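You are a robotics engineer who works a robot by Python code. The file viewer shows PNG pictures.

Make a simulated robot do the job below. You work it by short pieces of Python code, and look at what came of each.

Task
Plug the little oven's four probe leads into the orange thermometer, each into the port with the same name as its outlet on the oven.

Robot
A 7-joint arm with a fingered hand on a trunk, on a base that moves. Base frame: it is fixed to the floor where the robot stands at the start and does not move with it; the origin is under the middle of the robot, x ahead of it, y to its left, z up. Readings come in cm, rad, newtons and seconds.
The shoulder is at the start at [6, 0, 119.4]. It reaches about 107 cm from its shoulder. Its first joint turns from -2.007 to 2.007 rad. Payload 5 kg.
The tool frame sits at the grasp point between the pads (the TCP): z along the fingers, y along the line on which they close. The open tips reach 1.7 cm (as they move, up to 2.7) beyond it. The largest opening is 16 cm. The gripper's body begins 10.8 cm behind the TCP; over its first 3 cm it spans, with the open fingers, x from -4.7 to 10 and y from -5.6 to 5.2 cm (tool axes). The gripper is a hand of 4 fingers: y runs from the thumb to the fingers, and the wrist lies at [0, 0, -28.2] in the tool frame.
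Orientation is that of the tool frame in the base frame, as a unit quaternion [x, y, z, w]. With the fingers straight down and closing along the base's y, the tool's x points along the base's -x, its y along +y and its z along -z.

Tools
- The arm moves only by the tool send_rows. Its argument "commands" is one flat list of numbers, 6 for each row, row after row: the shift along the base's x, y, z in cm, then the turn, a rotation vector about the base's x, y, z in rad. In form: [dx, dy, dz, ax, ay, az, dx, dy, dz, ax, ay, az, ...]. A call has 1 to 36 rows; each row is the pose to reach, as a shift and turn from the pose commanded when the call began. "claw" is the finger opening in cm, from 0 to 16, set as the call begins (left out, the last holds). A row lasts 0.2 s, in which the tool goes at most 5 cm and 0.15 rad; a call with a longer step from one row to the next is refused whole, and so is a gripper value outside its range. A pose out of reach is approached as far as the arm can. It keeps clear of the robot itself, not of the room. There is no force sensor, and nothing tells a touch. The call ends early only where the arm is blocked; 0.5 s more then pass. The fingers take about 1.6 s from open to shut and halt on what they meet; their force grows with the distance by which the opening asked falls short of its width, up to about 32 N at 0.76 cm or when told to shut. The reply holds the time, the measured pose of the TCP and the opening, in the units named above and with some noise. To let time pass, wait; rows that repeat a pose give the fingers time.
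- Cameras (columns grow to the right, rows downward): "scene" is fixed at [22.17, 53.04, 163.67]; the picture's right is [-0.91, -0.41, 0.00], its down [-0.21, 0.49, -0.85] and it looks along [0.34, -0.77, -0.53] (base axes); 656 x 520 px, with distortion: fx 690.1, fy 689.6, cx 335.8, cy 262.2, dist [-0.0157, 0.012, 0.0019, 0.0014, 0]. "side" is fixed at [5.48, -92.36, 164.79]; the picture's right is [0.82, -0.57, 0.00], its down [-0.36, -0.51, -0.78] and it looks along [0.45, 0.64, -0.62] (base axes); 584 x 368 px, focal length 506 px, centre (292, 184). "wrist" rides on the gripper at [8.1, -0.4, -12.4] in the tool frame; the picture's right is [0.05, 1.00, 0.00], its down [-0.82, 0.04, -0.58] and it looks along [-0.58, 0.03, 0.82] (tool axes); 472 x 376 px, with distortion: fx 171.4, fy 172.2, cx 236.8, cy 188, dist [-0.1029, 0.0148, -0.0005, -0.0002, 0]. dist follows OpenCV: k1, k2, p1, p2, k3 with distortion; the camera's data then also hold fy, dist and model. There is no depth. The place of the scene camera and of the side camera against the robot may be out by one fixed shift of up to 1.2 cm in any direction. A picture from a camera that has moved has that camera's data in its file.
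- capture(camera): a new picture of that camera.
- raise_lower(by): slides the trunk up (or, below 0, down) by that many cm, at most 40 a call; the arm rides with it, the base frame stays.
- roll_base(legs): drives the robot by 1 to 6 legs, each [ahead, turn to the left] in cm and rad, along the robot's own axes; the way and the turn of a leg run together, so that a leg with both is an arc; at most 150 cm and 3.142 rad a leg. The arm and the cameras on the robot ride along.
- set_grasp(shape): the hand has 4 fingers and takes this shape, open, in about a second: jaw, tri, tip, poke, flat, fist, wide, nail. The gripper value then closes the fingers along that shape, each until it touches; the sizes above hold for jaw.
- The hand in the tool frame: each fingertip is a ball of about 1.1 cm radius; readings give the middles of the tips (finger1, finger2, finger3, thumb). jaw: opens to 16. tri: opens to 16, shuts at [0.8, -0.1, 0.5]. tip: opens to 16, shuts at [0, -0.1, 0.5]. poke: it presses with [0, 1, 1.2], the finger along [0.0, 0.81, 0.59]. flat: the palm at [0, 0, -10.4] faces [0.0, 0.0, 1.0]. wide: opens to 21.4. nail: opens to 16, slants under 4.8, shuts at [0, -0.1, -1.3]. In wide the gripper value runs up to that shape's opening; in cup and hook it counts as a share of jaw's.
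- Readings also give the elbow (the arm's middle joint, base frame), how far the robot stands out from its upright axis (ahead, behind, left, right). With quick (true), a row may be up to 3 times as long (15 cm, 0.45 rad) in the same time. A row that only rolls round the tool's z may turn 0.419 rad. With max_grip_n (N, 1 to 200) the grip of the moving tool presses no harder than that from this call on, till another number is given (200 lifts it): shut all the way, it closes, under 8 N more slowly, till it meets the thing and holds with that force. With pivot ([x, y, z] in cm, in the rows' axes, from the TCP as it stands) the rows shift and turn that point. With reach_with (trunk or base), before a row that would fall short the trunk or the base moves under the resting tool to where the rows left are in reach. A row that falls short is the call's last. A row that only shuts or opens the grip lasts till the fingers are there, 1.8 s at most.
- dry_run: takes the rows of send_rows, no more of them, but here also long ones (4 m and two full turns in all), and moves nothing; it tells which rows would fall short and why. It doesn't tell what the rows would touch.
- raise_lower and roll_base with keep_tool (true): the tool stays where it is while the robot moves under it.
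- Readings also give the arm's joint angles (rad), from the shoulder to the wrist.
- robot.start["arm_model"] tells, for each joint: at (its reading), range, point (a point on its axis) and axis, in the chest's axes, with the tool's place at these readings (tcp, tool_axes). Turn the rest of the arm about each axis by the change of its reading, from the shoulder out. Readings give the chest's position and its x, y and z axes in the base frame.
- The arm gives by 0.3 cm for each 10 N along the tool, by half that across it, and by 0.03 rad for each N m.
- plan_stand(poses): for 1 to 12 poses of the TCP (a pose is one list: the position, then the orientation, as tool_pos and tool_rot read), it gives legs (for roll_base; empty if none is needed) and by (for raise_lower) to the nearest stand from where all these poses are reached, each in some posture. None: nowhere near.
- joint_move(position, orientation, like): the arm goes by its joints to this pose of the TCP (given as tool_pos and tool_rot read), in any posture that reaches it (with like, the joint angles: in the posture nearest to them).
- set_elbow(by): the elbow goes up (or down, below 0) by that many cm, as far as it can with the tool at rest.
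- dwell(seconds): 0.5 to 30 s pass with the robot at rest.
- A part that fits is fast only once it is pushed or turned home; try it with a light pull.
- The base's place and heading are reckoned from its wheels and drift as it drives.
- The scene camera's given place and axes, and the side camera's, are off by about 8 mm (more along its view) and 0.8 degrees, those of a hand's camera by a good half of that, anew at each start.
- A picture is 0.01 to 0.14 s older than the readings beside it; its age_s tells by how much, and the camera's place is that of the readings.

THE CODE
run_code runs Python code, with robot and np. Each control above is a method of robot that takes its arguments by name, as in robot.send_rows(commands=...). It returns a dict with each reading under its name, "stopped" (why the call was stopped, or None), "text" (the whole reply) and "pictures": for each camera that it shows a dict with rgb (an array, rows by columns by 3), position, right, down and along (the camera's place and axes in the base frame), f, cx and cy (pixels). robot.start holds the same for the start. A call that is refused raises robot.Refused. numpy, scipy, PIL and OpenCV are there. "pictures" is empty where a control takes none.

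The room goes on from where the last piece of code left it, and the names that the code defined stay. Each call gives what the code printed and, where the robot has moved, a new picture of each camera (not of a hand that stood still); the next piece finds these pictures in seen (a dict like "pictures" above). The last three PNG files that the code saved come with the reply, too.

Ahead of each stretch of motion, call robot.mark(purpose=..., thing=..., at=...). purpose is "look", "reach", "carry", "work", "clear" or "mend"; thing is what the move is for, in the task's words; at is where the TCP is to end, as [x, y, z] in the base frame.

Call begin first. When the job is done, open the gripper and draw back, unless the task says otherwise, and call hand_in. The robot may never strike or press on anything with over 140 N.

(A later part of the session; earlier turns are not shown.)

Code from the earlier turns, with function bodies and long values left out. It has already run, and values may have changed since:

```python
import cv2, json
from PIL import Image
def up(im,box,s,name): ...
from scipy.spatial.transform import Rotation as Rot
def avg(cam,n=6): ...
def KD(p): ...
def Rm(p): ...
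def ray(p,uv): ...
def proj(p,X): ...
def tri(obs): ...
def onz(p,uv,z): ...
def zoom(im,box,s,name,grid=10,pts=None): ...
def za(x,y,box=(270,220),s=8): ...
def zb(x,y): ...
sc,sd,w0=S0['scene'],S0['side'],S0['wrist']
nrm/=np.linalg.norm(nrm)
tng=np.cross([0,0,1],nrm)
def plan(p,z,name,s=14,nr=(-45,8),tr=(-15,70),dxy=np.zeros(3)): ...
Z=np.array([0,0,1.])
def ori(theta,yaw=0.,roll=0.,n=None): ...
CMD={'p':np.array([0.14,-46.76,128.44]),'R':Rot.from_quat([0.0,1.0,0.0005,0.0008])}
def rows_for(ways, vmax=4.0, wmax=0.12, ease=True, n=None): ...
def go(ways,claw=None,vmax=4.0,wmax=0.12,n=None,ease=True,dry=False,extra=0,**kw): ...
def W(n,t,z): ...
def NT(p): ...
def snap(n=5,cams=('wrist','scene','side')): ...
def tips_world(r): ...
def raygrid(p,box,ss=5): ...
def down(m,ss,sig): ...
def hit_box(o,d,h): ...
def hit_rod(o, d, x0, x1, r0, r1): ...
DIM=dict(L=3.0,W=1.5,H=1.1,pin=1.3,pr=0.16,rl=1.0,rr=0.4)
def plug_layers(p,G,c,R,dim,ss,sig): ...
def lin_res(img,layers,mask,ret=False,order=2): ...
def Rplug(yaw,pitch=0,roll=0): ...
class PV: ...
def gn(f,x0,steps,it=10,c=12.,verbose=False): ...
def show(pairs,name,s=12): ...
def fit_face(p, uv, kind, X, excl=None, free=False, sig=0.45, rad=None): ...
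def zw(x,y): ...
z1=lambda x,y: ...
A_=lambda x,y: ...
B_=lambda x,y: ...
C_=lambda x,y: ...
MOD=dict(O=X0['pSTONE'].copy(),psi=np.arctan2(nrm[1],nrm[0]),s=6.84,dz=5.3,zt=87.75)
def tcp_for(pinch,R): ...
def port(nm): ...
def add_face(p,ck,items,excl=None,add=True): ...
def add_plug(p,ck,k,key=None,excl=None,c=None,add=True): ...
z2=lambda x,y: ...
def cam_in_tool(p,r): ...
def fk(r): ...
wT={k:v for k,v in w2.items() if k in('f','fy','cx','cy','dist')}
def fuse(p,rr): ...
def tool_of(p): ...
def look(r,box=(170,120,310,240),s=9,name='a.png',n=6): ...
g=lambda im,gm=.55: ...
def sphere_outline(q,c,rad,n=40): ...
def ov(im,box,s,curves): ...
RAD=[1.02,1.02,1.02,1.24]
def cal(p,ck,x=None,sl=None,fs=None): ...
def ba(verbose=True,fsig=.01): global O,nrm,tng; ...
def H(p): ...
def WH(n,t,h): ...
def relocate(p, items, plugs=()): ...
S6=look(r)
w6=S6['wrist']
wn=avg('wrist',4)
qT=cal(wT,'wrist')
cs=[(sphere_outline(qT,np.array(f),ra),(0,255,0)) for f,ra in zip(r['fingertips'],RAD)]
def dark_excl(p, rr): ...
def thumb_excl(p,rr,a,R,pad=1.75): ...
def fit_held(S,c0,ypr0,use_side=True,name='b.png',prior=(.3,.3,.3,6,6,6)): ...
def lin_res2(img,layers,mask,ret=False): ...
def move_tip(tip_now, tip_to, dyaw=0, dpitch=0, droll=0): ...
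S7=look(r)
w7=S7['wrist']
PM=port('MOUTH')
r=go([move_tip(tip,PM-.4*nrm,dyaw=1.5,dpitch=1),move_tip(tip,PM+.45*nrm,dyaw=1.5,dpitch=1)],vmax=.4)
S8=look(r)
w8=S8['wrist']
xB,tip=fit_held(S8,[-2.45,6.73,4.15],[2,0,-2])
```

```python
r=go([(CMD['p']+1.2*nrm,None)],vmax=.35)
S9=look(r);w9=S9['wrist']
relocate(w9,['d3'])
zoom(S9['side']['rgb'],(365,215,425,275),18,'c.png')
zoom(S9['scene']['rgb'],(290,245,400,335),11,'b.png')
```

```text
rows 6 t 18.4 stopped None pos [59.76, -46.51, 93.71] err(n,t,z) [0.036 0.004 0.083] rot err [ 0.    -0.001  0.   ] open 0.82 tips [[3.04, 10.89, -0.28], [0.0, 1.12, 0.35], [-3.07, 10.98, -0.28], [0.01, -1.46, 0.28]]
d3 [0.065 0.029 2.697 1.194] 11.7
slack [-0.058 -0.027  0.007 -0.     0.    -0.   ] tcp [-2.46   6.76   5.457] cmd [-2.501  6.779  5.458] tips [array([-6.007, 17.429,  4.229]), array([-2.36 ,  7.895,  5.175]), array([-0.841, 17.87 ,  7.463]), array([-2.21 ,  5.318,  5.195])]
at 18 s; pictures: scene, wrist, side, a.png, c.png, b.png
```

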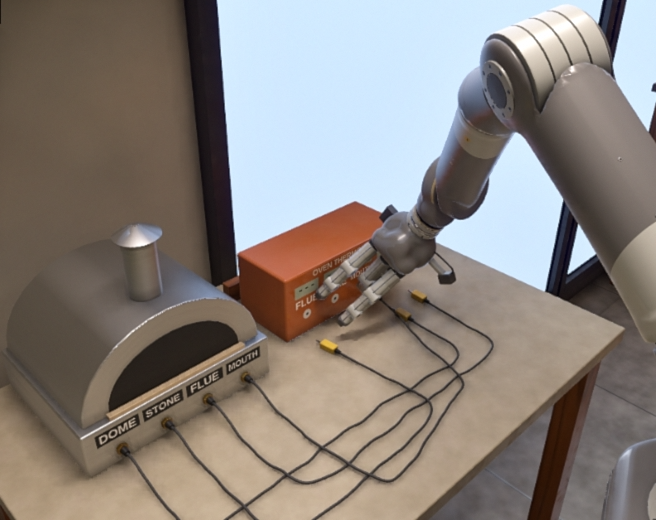

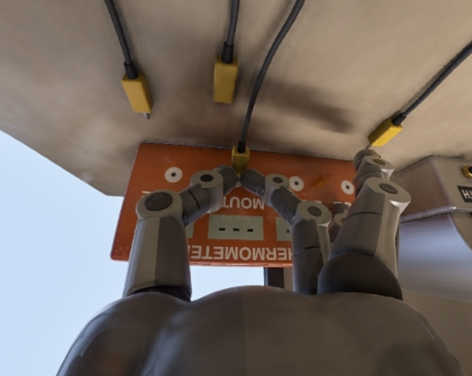

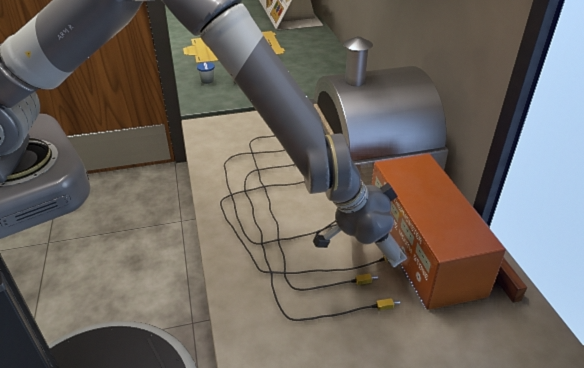

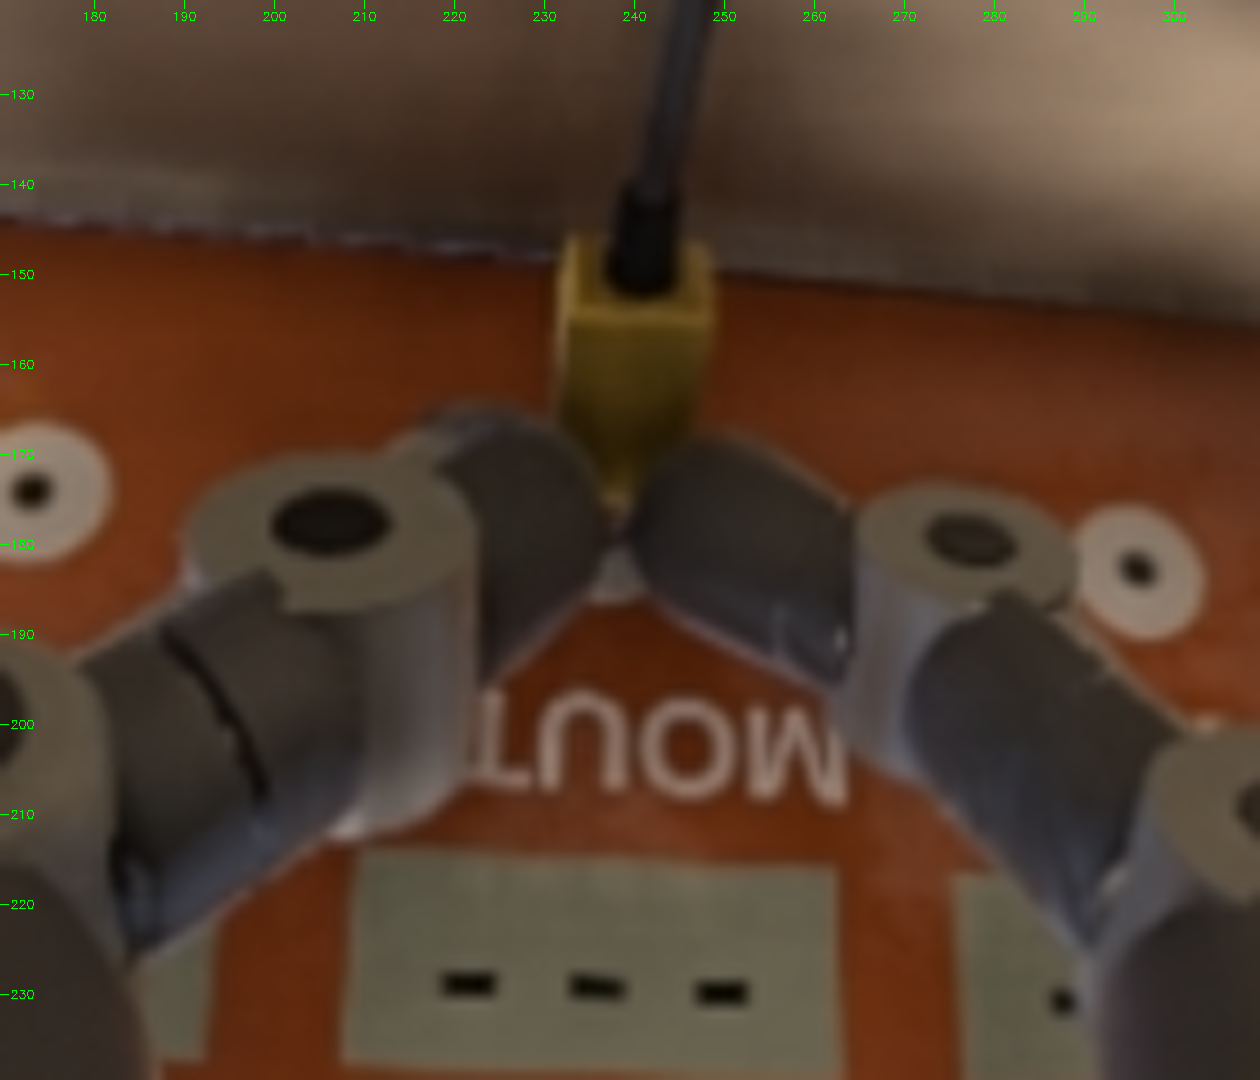

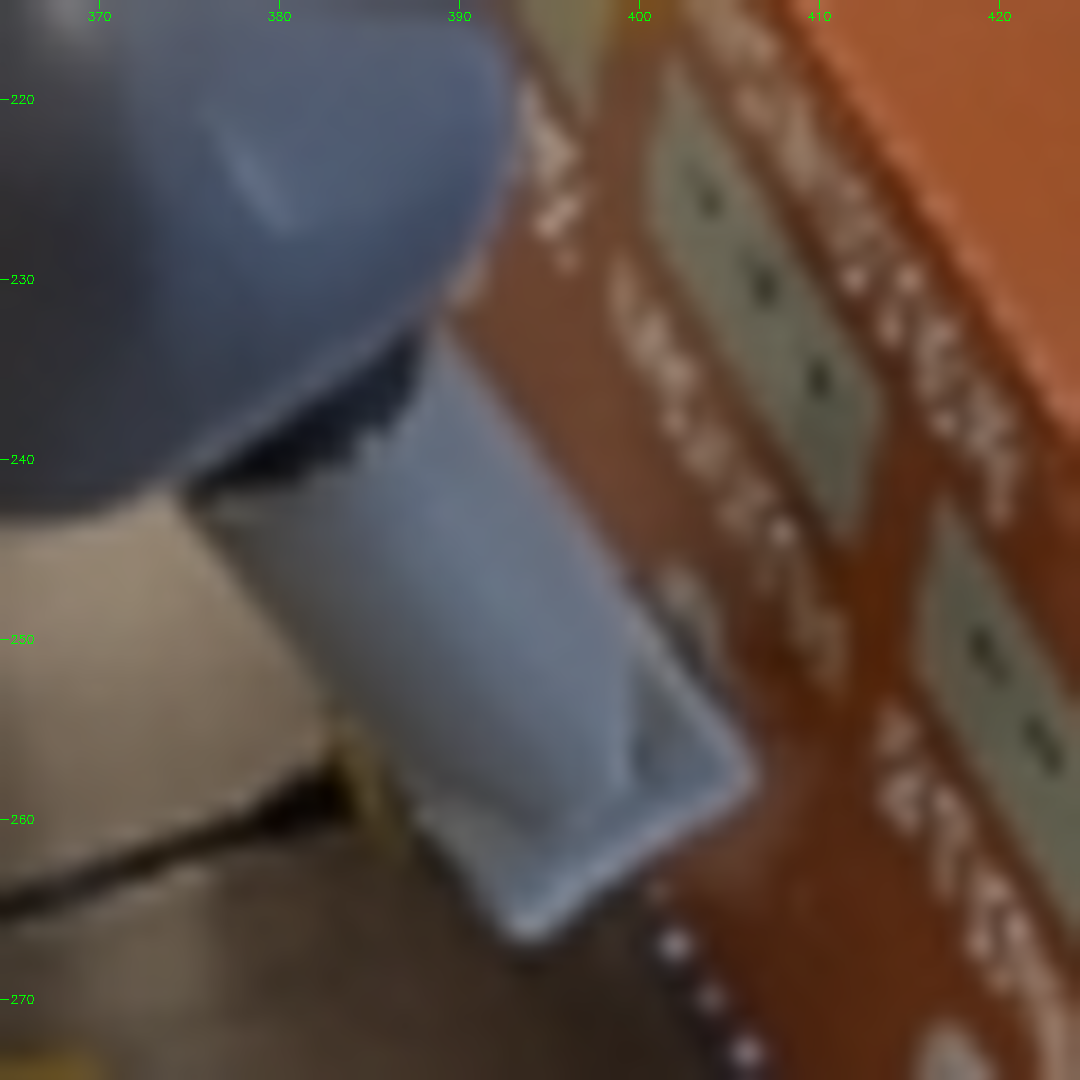

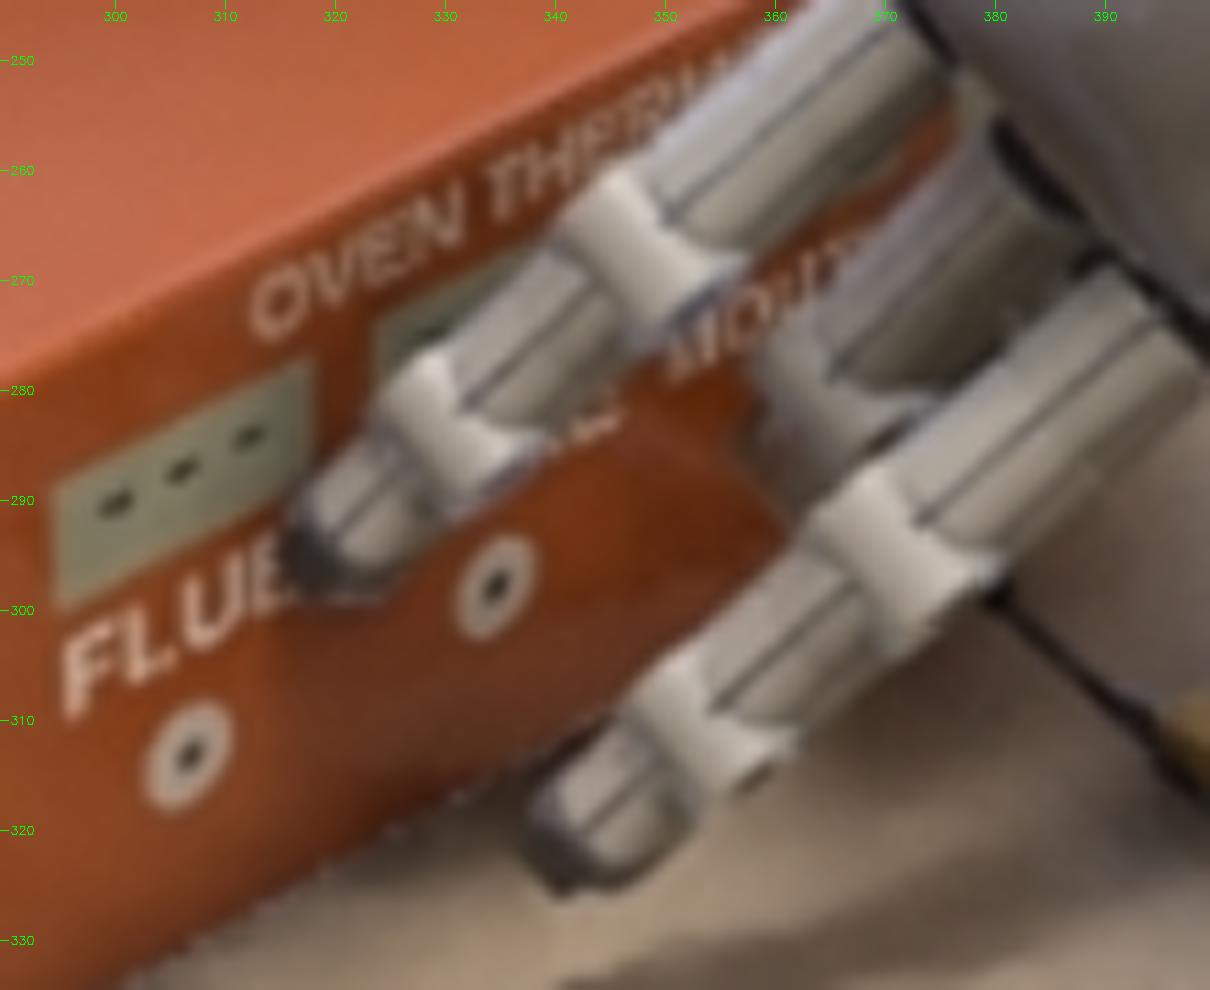

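```python
xB,tip=fit_held(S9,[-2.55,6.75,3.7],[1,12,0],prior=(.5,.3,.5,6,15,6))
def box_lines(q,c,Rp):
    h=np.array([DIM['L'],DIM['W'],DIM['H']])/2;out=[]
    for ax in range(3):
        for a in(-1,1):
            for b in(-1,1):
                v=[np.insert(np.array([a,b],float),ax,e)*h for e in(-1,1)]
                out.append((proj(q,[c+Rp@u for u in v]),(0,255,0)))
    out.append((proj(q,[c+Rp@np.array([e,0,0]) for e in(-h[0]-DIM['rl'],h[0]+DIM['pin'])]),(255,0,255)))
    return out
c=WH(*xB[:3]);Rp=Rplug(np.degrees(MOD['psi'])+xB[3],xB[4],xB[5])
Image.fromarray(np.hstack([ov(g(w9['rgb']),(215,130,265,195),14,box_lines(cal(w9,'wrist'),c,Rp)),ov(g(S9['side']['rgb']),(365,220,415,285),14,box_lines(cal(sd,'side'),c,Rp))])).save('a.png')
Image.fromarray(np.hstack([ov(g(w['rgb']),(205,130,275,200),10,[]) for w in(w8,w9)])).save('c.png')
```

```text
plug centre [-2.579  6.628  3.781] yaw,pitch,roll [ 0.323 20.898  3.999] tip [0.084 6.643 4.798] rms 7.7
at 18 s; pictures: b.png, a.png, c.png
```

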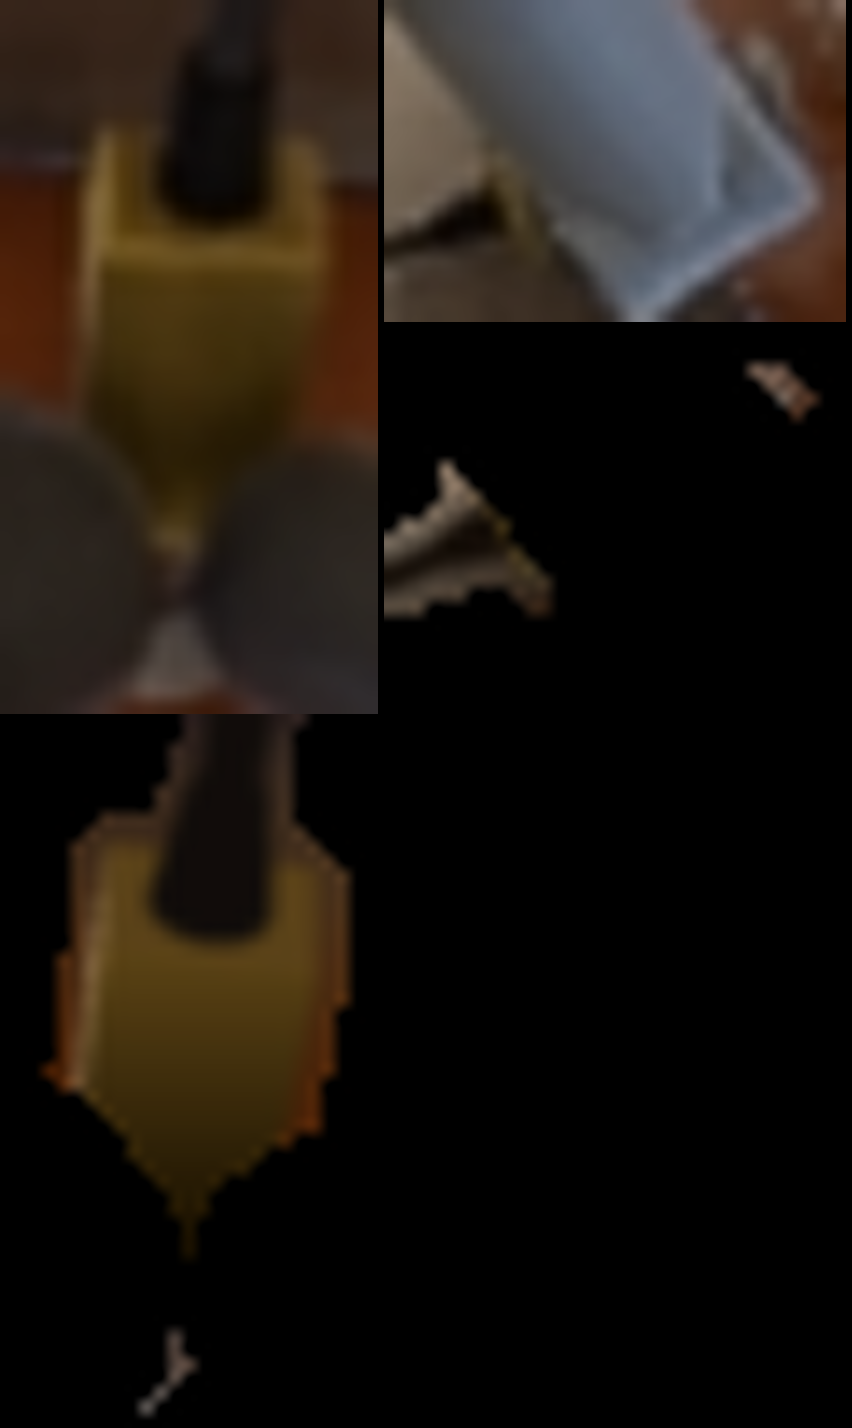

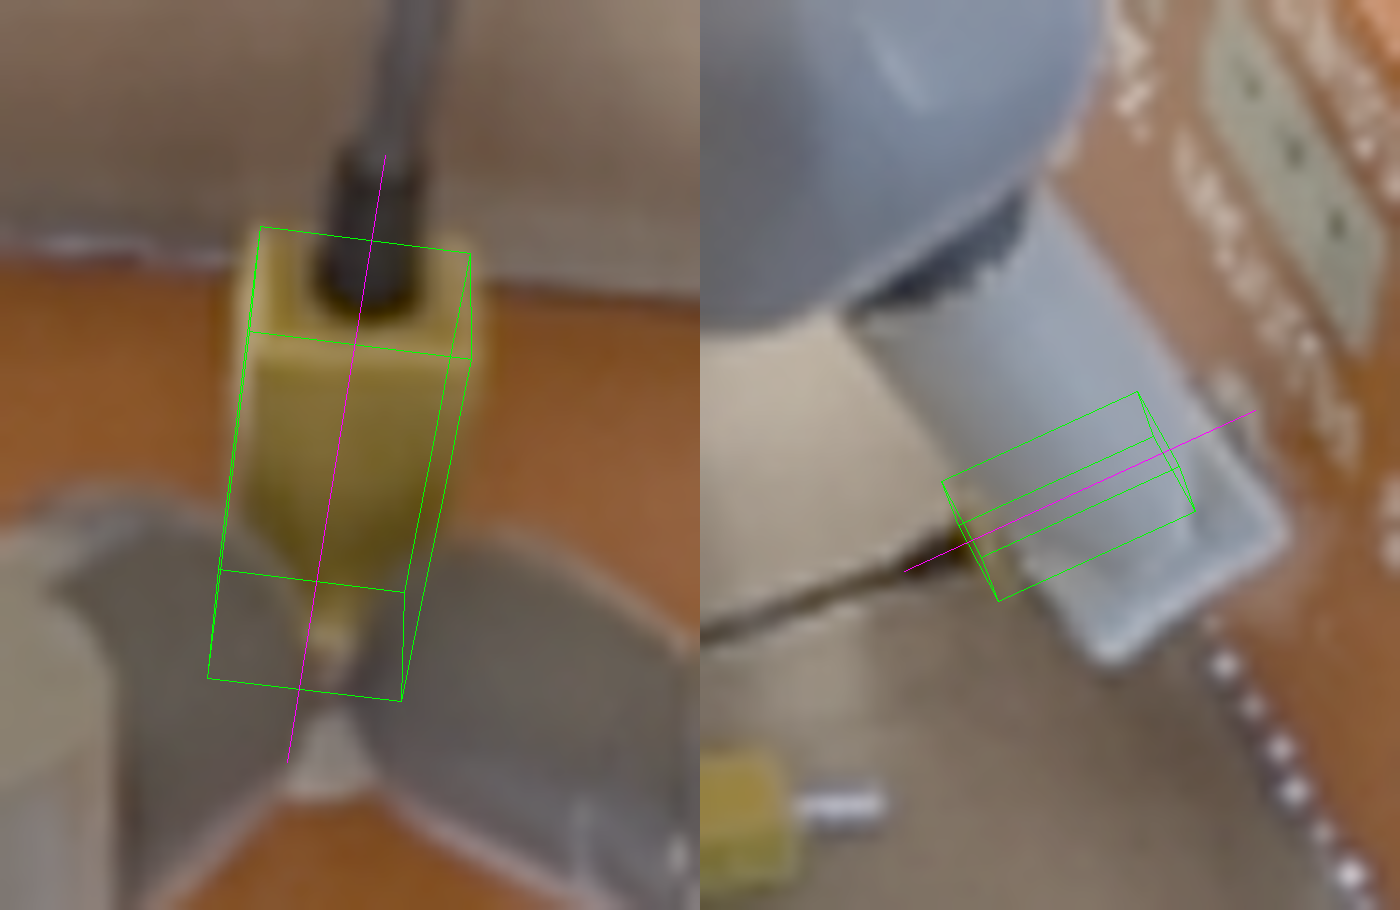

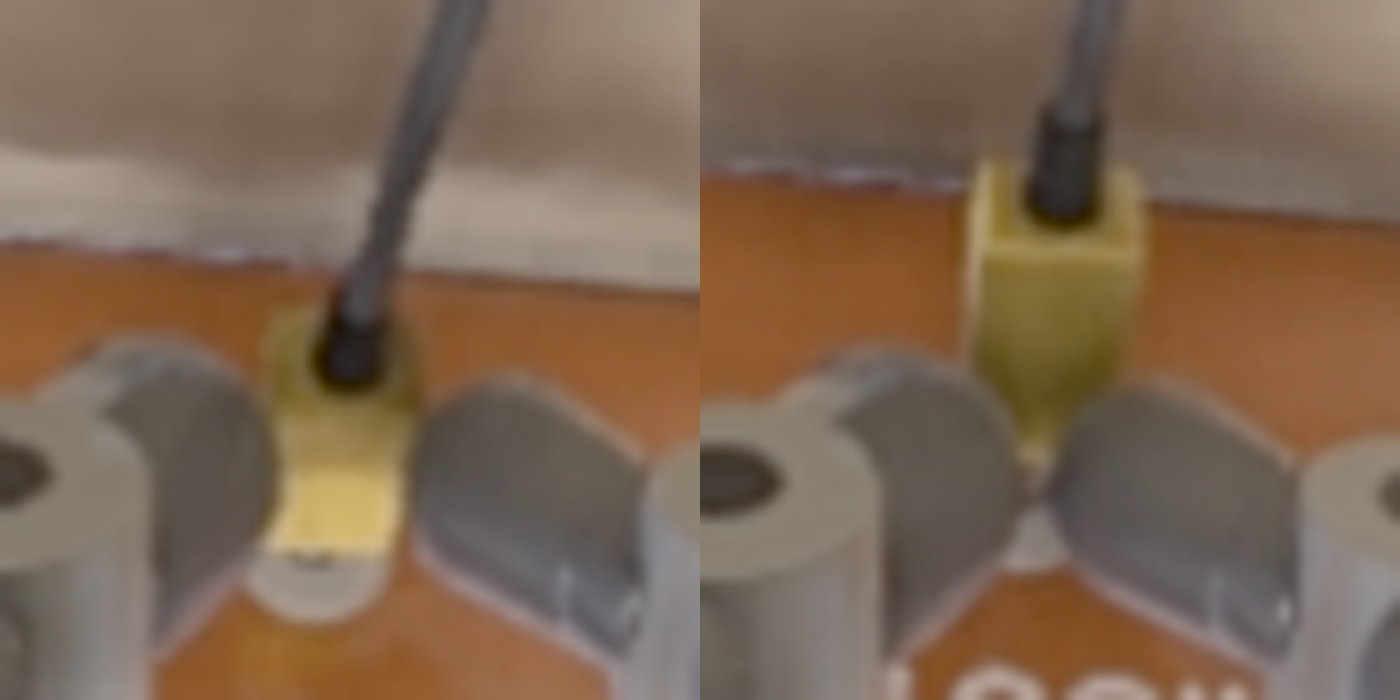

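```python
robot.mark(purpose='mend',thing='MOUTH lead plug',at=[float(x) for x in CMD['p']])
r=go([(CMD['p']-0.15*nrm,None)],claw=2.2,n=3)
S10=look(r);w10=S10['wrist']
relocate(w10,['d3'])
zoom(S10['side']['rgb'],(365,215,425,275),18,'c.png')
```

```text
rows 3 t 19.9 stopped None pos [59.65, -46.43, 93.49] err(n,t,z) [ 0.054  0.04  -0.137] rot err [-0.001 -0.    -0.002] open 2.09 tips [[2.93, 12.38, -1.39], [-0.04, 2.14, 0.7], [-3.02, 12.2, -1.2], [-0.09, -2.4, 0.41]]
d3 [ 0.115 -0.06   2.708  1.206] 10.4
slack [-0.104  0.049 -0.012  0.     0.    -0.   ] tcp [-2.616  6.741  5.39 ] cmd [-2.651  6.779  5.458] tips [array([-6.731, 18.858,  5.173]), array([-2.368,  8.912,  4.846]), array([-1.585, 19.014,  8.168]), array([-2.149,  4.373,  5.06 ])]
at 20 s; pictures: scene, wrist, side, a.png, c.png
```

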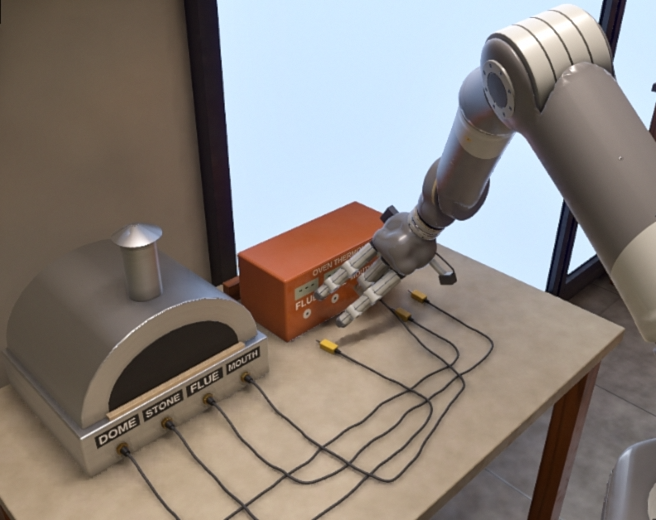

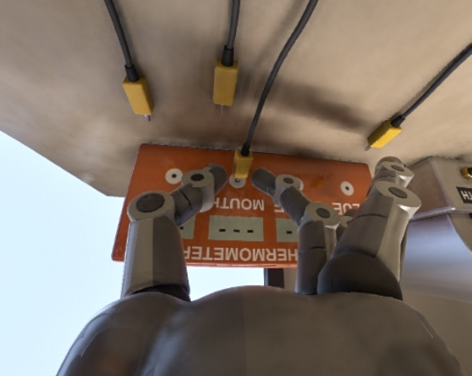

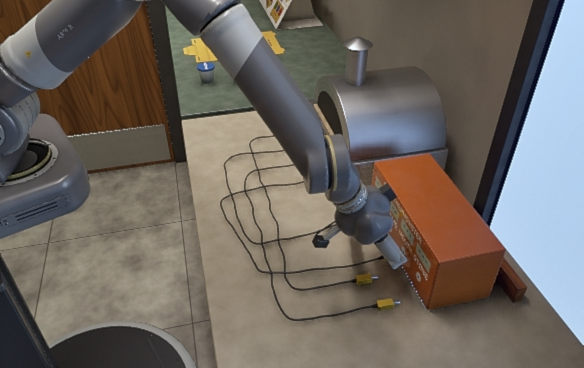

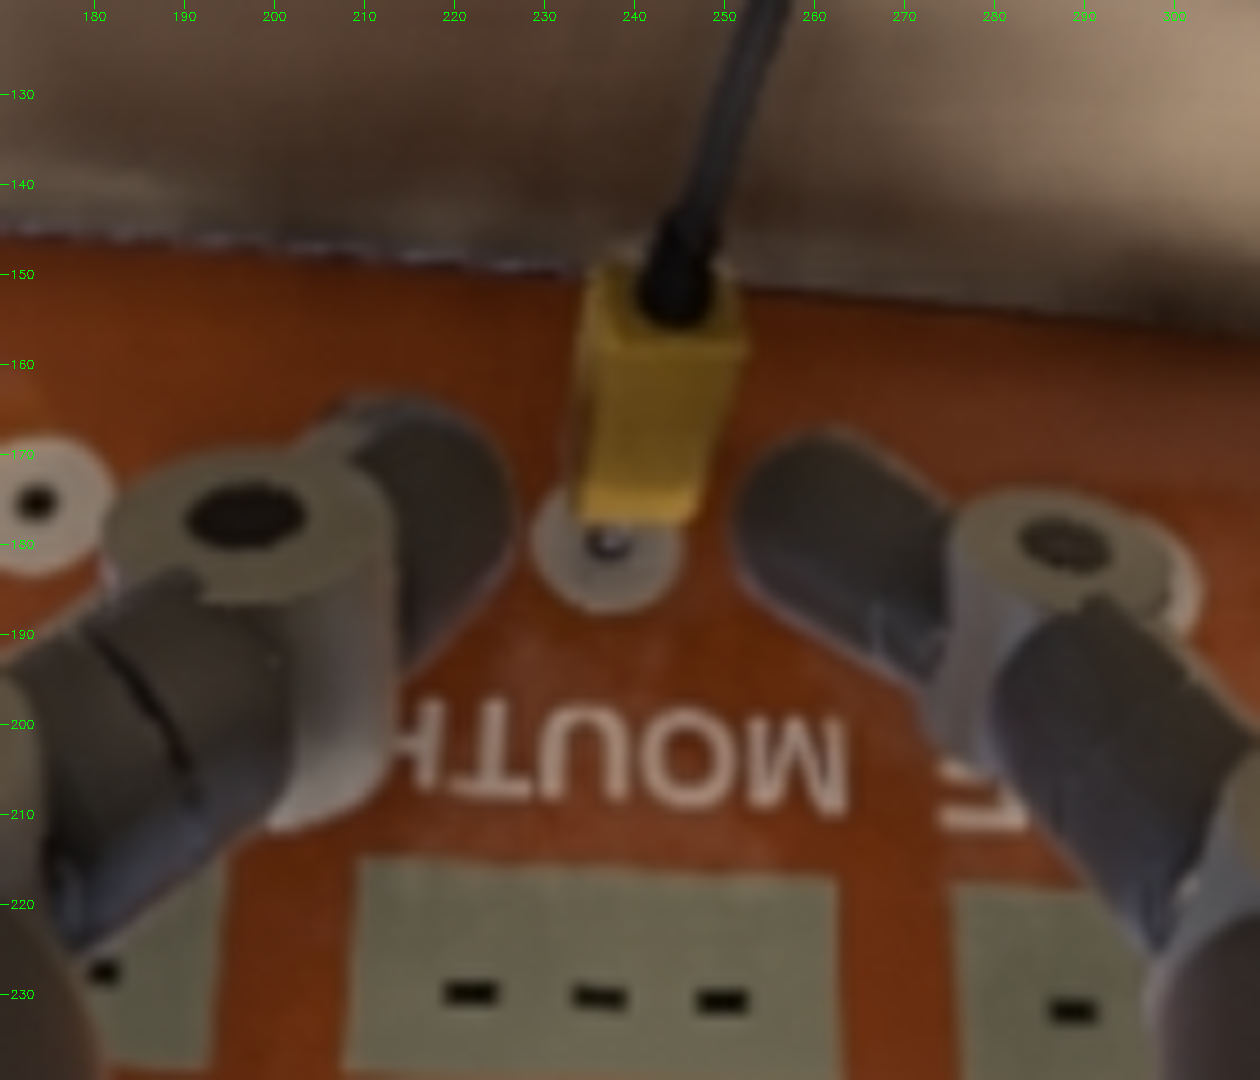

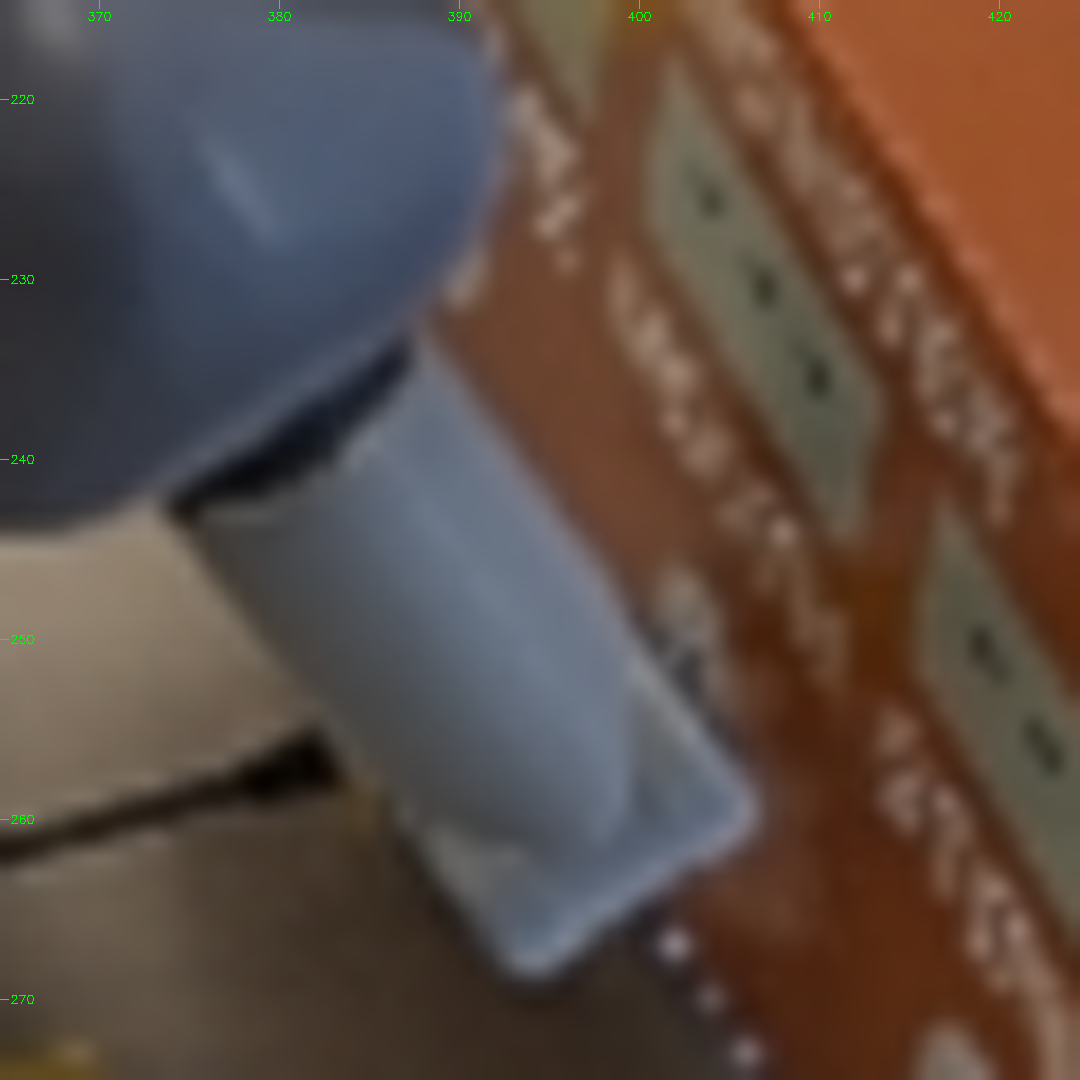

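```python
def fit_inport(S,nm,x0,use_side=True,name='b.png',excl=True):
    # x: gap of plug front from the face, yaw, pitch, roll, dt, dz ; axis passes through the hole
    w=S['wrist'];rr=w['rd'];a,R=tool_of(w);q=cal(w,'wrist');qs=cal(S['side'],'side');psi=np.degrees(MOD['psi'])
    def pose(x):
        Rp=Rplug(psi+x[1],x[2],x[3]);return port(nm)+x[4]*tng+x[5]*Z-Rp[:,0]*(x[0]+DIM['L']/2),Rp
    x0=np.r_[x0,0,0].astype(float);x=x0.copy()
    for rep in range(2):
        c,Rp=pose(x);pvs=[PV(q,c,Rp,sig=.5,excl=dark_excl(w,rr),grow=2.2)]
        if use_side: pvs.append(PV(qs,c,Rp,sig=.45,excl=thumb_excl(qs,rr,a,R,1.55),grow=2))
        for pv in pvs:
            x0_,y0_,x1_,y1_=pv.box;m=np.zeros(pv.p['rgb'].shape[:2],np.uint8)
        def f(x):
            c,Rp=pose(x);out=[]
            for pv in pvs:
                L=plug_layers(pv.p,pv.G,c,Rp,DIM,pv.ss,pv.sig)
                G=pv.G@Rm(pv.p);o=pv.p['position'];P=port(nm);Q=o+G*(((P-o)@nrm)/(G@nrm))[...,None]-P
                ring=down(np.linalg.norm(Q,axis=-1)<.92,pv.ss,pv.sig)*np.clip(1-np.sum(L,0),0,1)
                out.append(lin_res2(pv.img,L+[ring],pv.mask))
            return np.r_[np.concatenate(out),(x-x0)/np.array([.5,6,8,6,.04,.04])*8]
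        x,e=gn(f,x,[.04,.7,.7,1.5,.03,.03],it=8)
    c,Rp=pose(x);print('gap,yaw,pitch,roll,dt,dz',x,'centre',H(c),'rear',H(c-Rp[:,0]*1.5),'rms',round(e,1))
    uv=proj(q,c)[0].astype(int);us=proj(qs,c)[0].astype(int)
    Image.fromarray(np.hstack([ov(g(w['rgb']),(uv[0]-25,uv[1]-32,uv[0]+25,uv[1]+33),13,box_lines(q,c,Rp)),ov(g(S['side']['rgb']),(us[0]-25,us[1]-32,us[0]+25,us[1]+33),13,box_lines(qs,c,Rp))])).save(name)
    return c,Rp,x
relocate(w10,['d3','pSTONE'])
c,Rp,x=fit_inport(S10,'MOUTH',[1.1,-4,11,0])
```

```text
d3 [ 0.006 -0.     2.704  1.204] 10.5
pSTONE [-0.016 -0.002  0.909  0.25 ] 7.0
slack [-0.103  0.051  0.012  0.     0.    -0.   ] tcp [-2.594  6.747  5.384] cmd [-2.651  6.779  5.458] tips [array([-6.708, 18.863,  5.168]), array([-2.346,  8.918,  4.84 ]), array([-1.562, 19.019,  8.163]), array([-2.126,  4.379,  5.053])]
gap,yaw,pitch,roll,dt,dz [ 1.091 -2.196 13.205 -9.495 -0.005  0.064] centre [-2.521  6.925  3.663] rear [-3.98   6.981  3.32 ] rms 9.1
at 20 s; pictures: b.png
```

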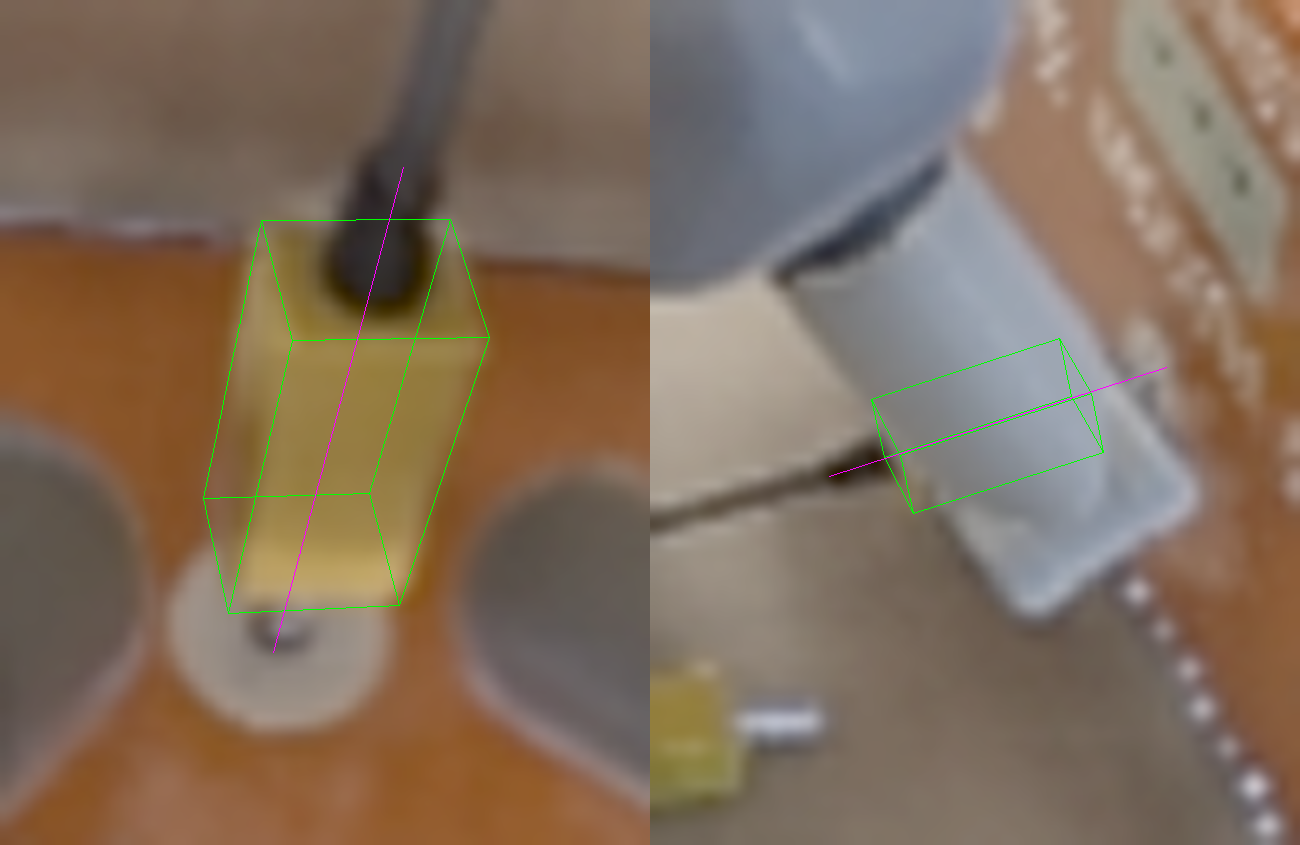

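```python
PINCH=np.array([0,-0.07,0.48])
R50=ori(50,1.5,1.0)
ptail=c-Rp[:,0]*(1.5+.12)+0.03*tng+0.05*Z
tgt=tcp_for(ptail,R50)-0.05*nrm
robot.mark(purpose='mend',thing='MOUTH lead plug',at=[float(v) for v in tgt])
Rmid=ori(39,3.2,1.0)
r=go([(tcp_for(WH(-3.4,7.0,4.45),Rmid),Rmid),(tgt,R50)],vmax=.8,wmax=.09)
S11=look(r);w11=S11['wrist']
relocate(w11,['d3'])
c,Rp,x=fit_inport(S11,'MOUTH',[1.1,-3,13,-5])
```

```text
rows 7 t 21.7 stopped None pos [57.87, -45.47, 91.83] err(n,t,z) [-0.085  0.014  0.008] rot err [-0.002  0.    -0.005] open 2.09 tips [[2.93, 12.38, -1.39], [-0.04, 2.14, 0.7], [-3.02, 12.2, -1.2], [-0.09, -2.4, 0.41]]
d3 [ 0.014 -0.079  2.724  1.195] 10.0
slack [-0.013  0.065 -0.018  0.     0.    -0.   ] tcp [-4.641  6.938  3.703] cmd [-4.516  7.071  3.653] tips [array([-7.856, 19.271,  2.544]), array([-4.125,  9.096,  3.316]), array([-3.879, 19.108,  6.974]), array([-4.217,  4.55 ,  3.471])]
gap,yaw,pitch,roll,dt,dz [ 1.144 -2.174 12.248 -3.949 -0.005 -0.009] centre [-2.582  6.926  3.62 ] rear [-4.046  6.982  3.302] rms 12.8
at 22 s; pictures: scene, wrist, side, a.png, b.png
```

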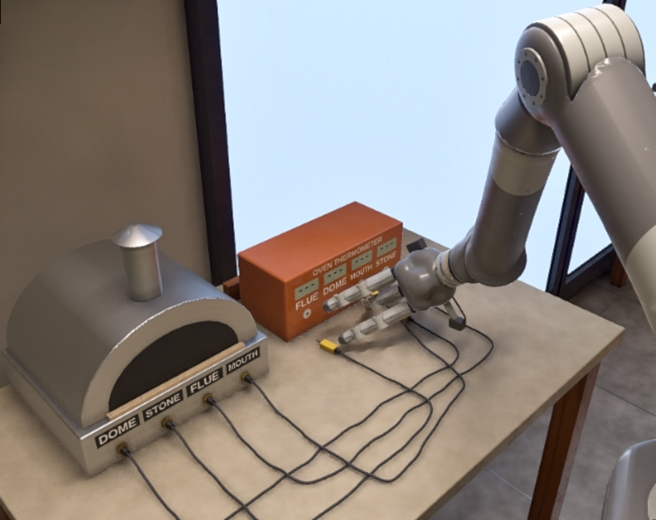

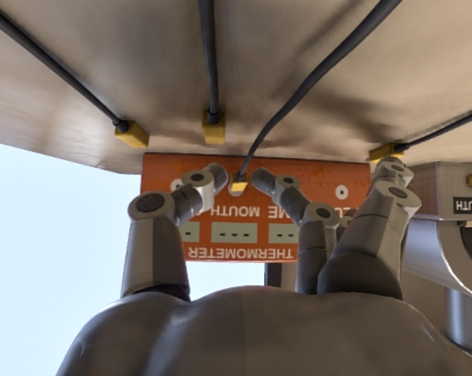

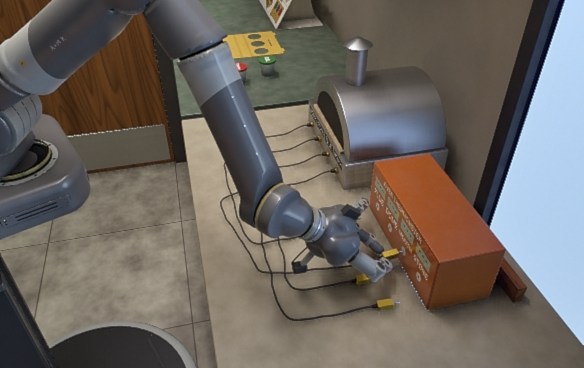

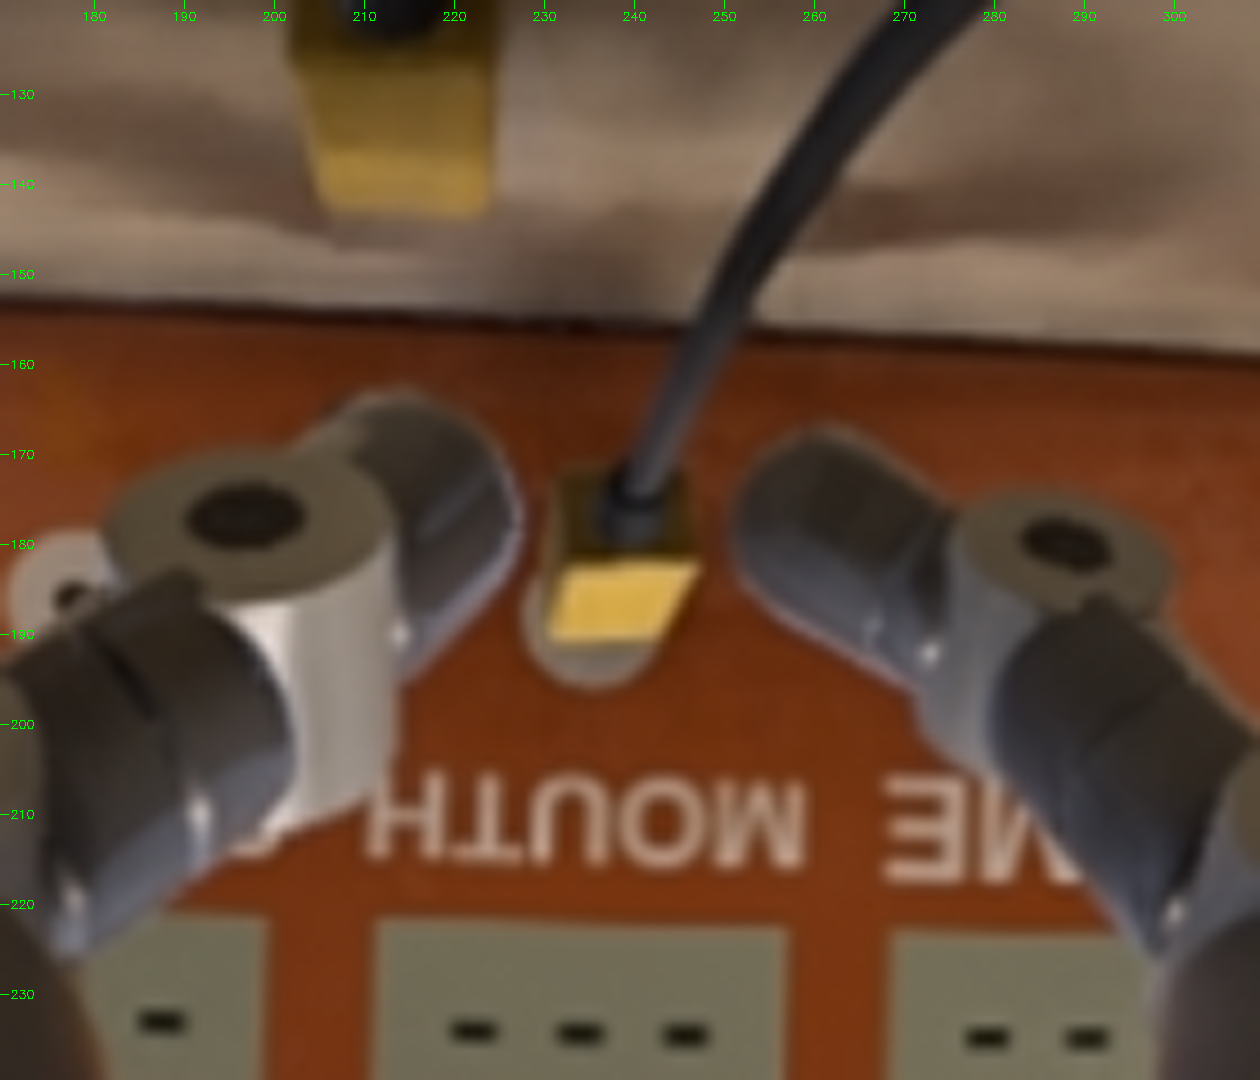

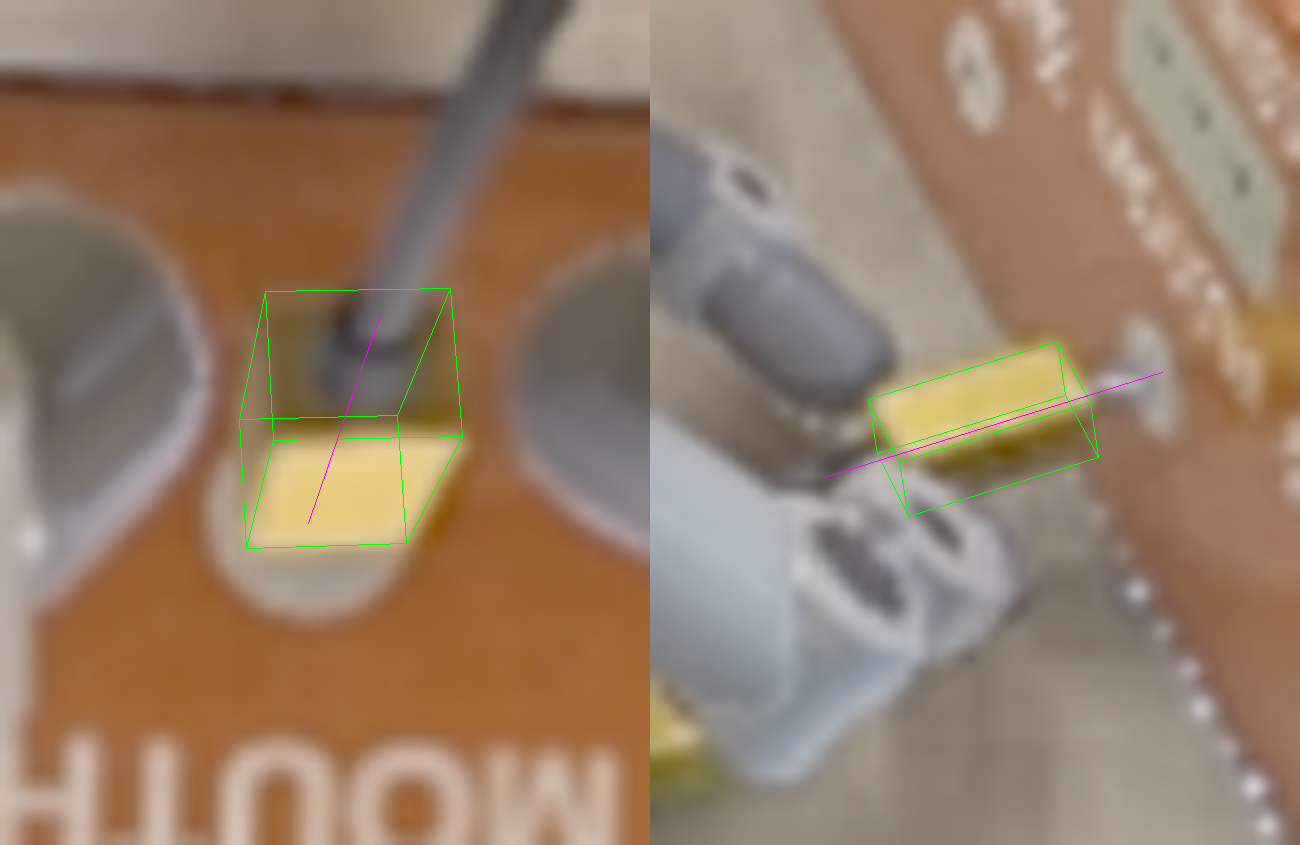

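```python
a,R=tool_of(w11)
cs=[(sphere_outline(cal(sd,'side'),a+R@np.array(f),ra),(0,255,0)) for f,ra in zip(r['fingertips'],RAD)]
Image.fromarray(ov(g(S11['side']['rgb'],.8),(355,225,415,285),16,cs)).save('c.png')
r=go([(CMD['p']+.07*tng+.08*nrm,None)],claw=0,max_grip_n=16,n=2,extra=2)
S12=look(r);w12=S12['wrist']
relocate(w12,['d3'])
c,Rp,x=fit_inport(S12,'MOUTH',[1.1,-2,12,-2])
```

```text
rows 4 t 23.6 stopped None pos [58.03, -45.48, 91.81] err(n,t,z) [-0.012 -0.008 -0.012] rot err [-0.003  0.002 -0.003] open 1.04 tips [[3.03, 10.47, 0.08], [0.01, 1.49, 0.57], [-3.04, 9.82, 0.29], [0.01, -1.59, 0.45]]
d3 [-0.007 -0.031  2.716  1.19 ] 10.1
slack [ 0.006  0.026 -0.007  0.    -0.     0.   ] tcp [-4.537  7.063  3.75 ] cmd [-4.436  7.141  3.653] tips [array([-6.662, 17.525,  1.547]), array([-4.141,  8.568,  3.399]), array([-2.58 , 16.894,  6.047]), array([-4.163,  5.486,  3.427])]
gap,yaw,pitch,roll,dt,dz [ 1.155 -3.814 10.545 -1.455  0.038  0.008] centre [-2.604  7.045  3.712] rear [-4.076  7.143  3.438] rms 11.7
at 24 s; pictures: scene, wrist, side, c.png, a.png, b.png
```

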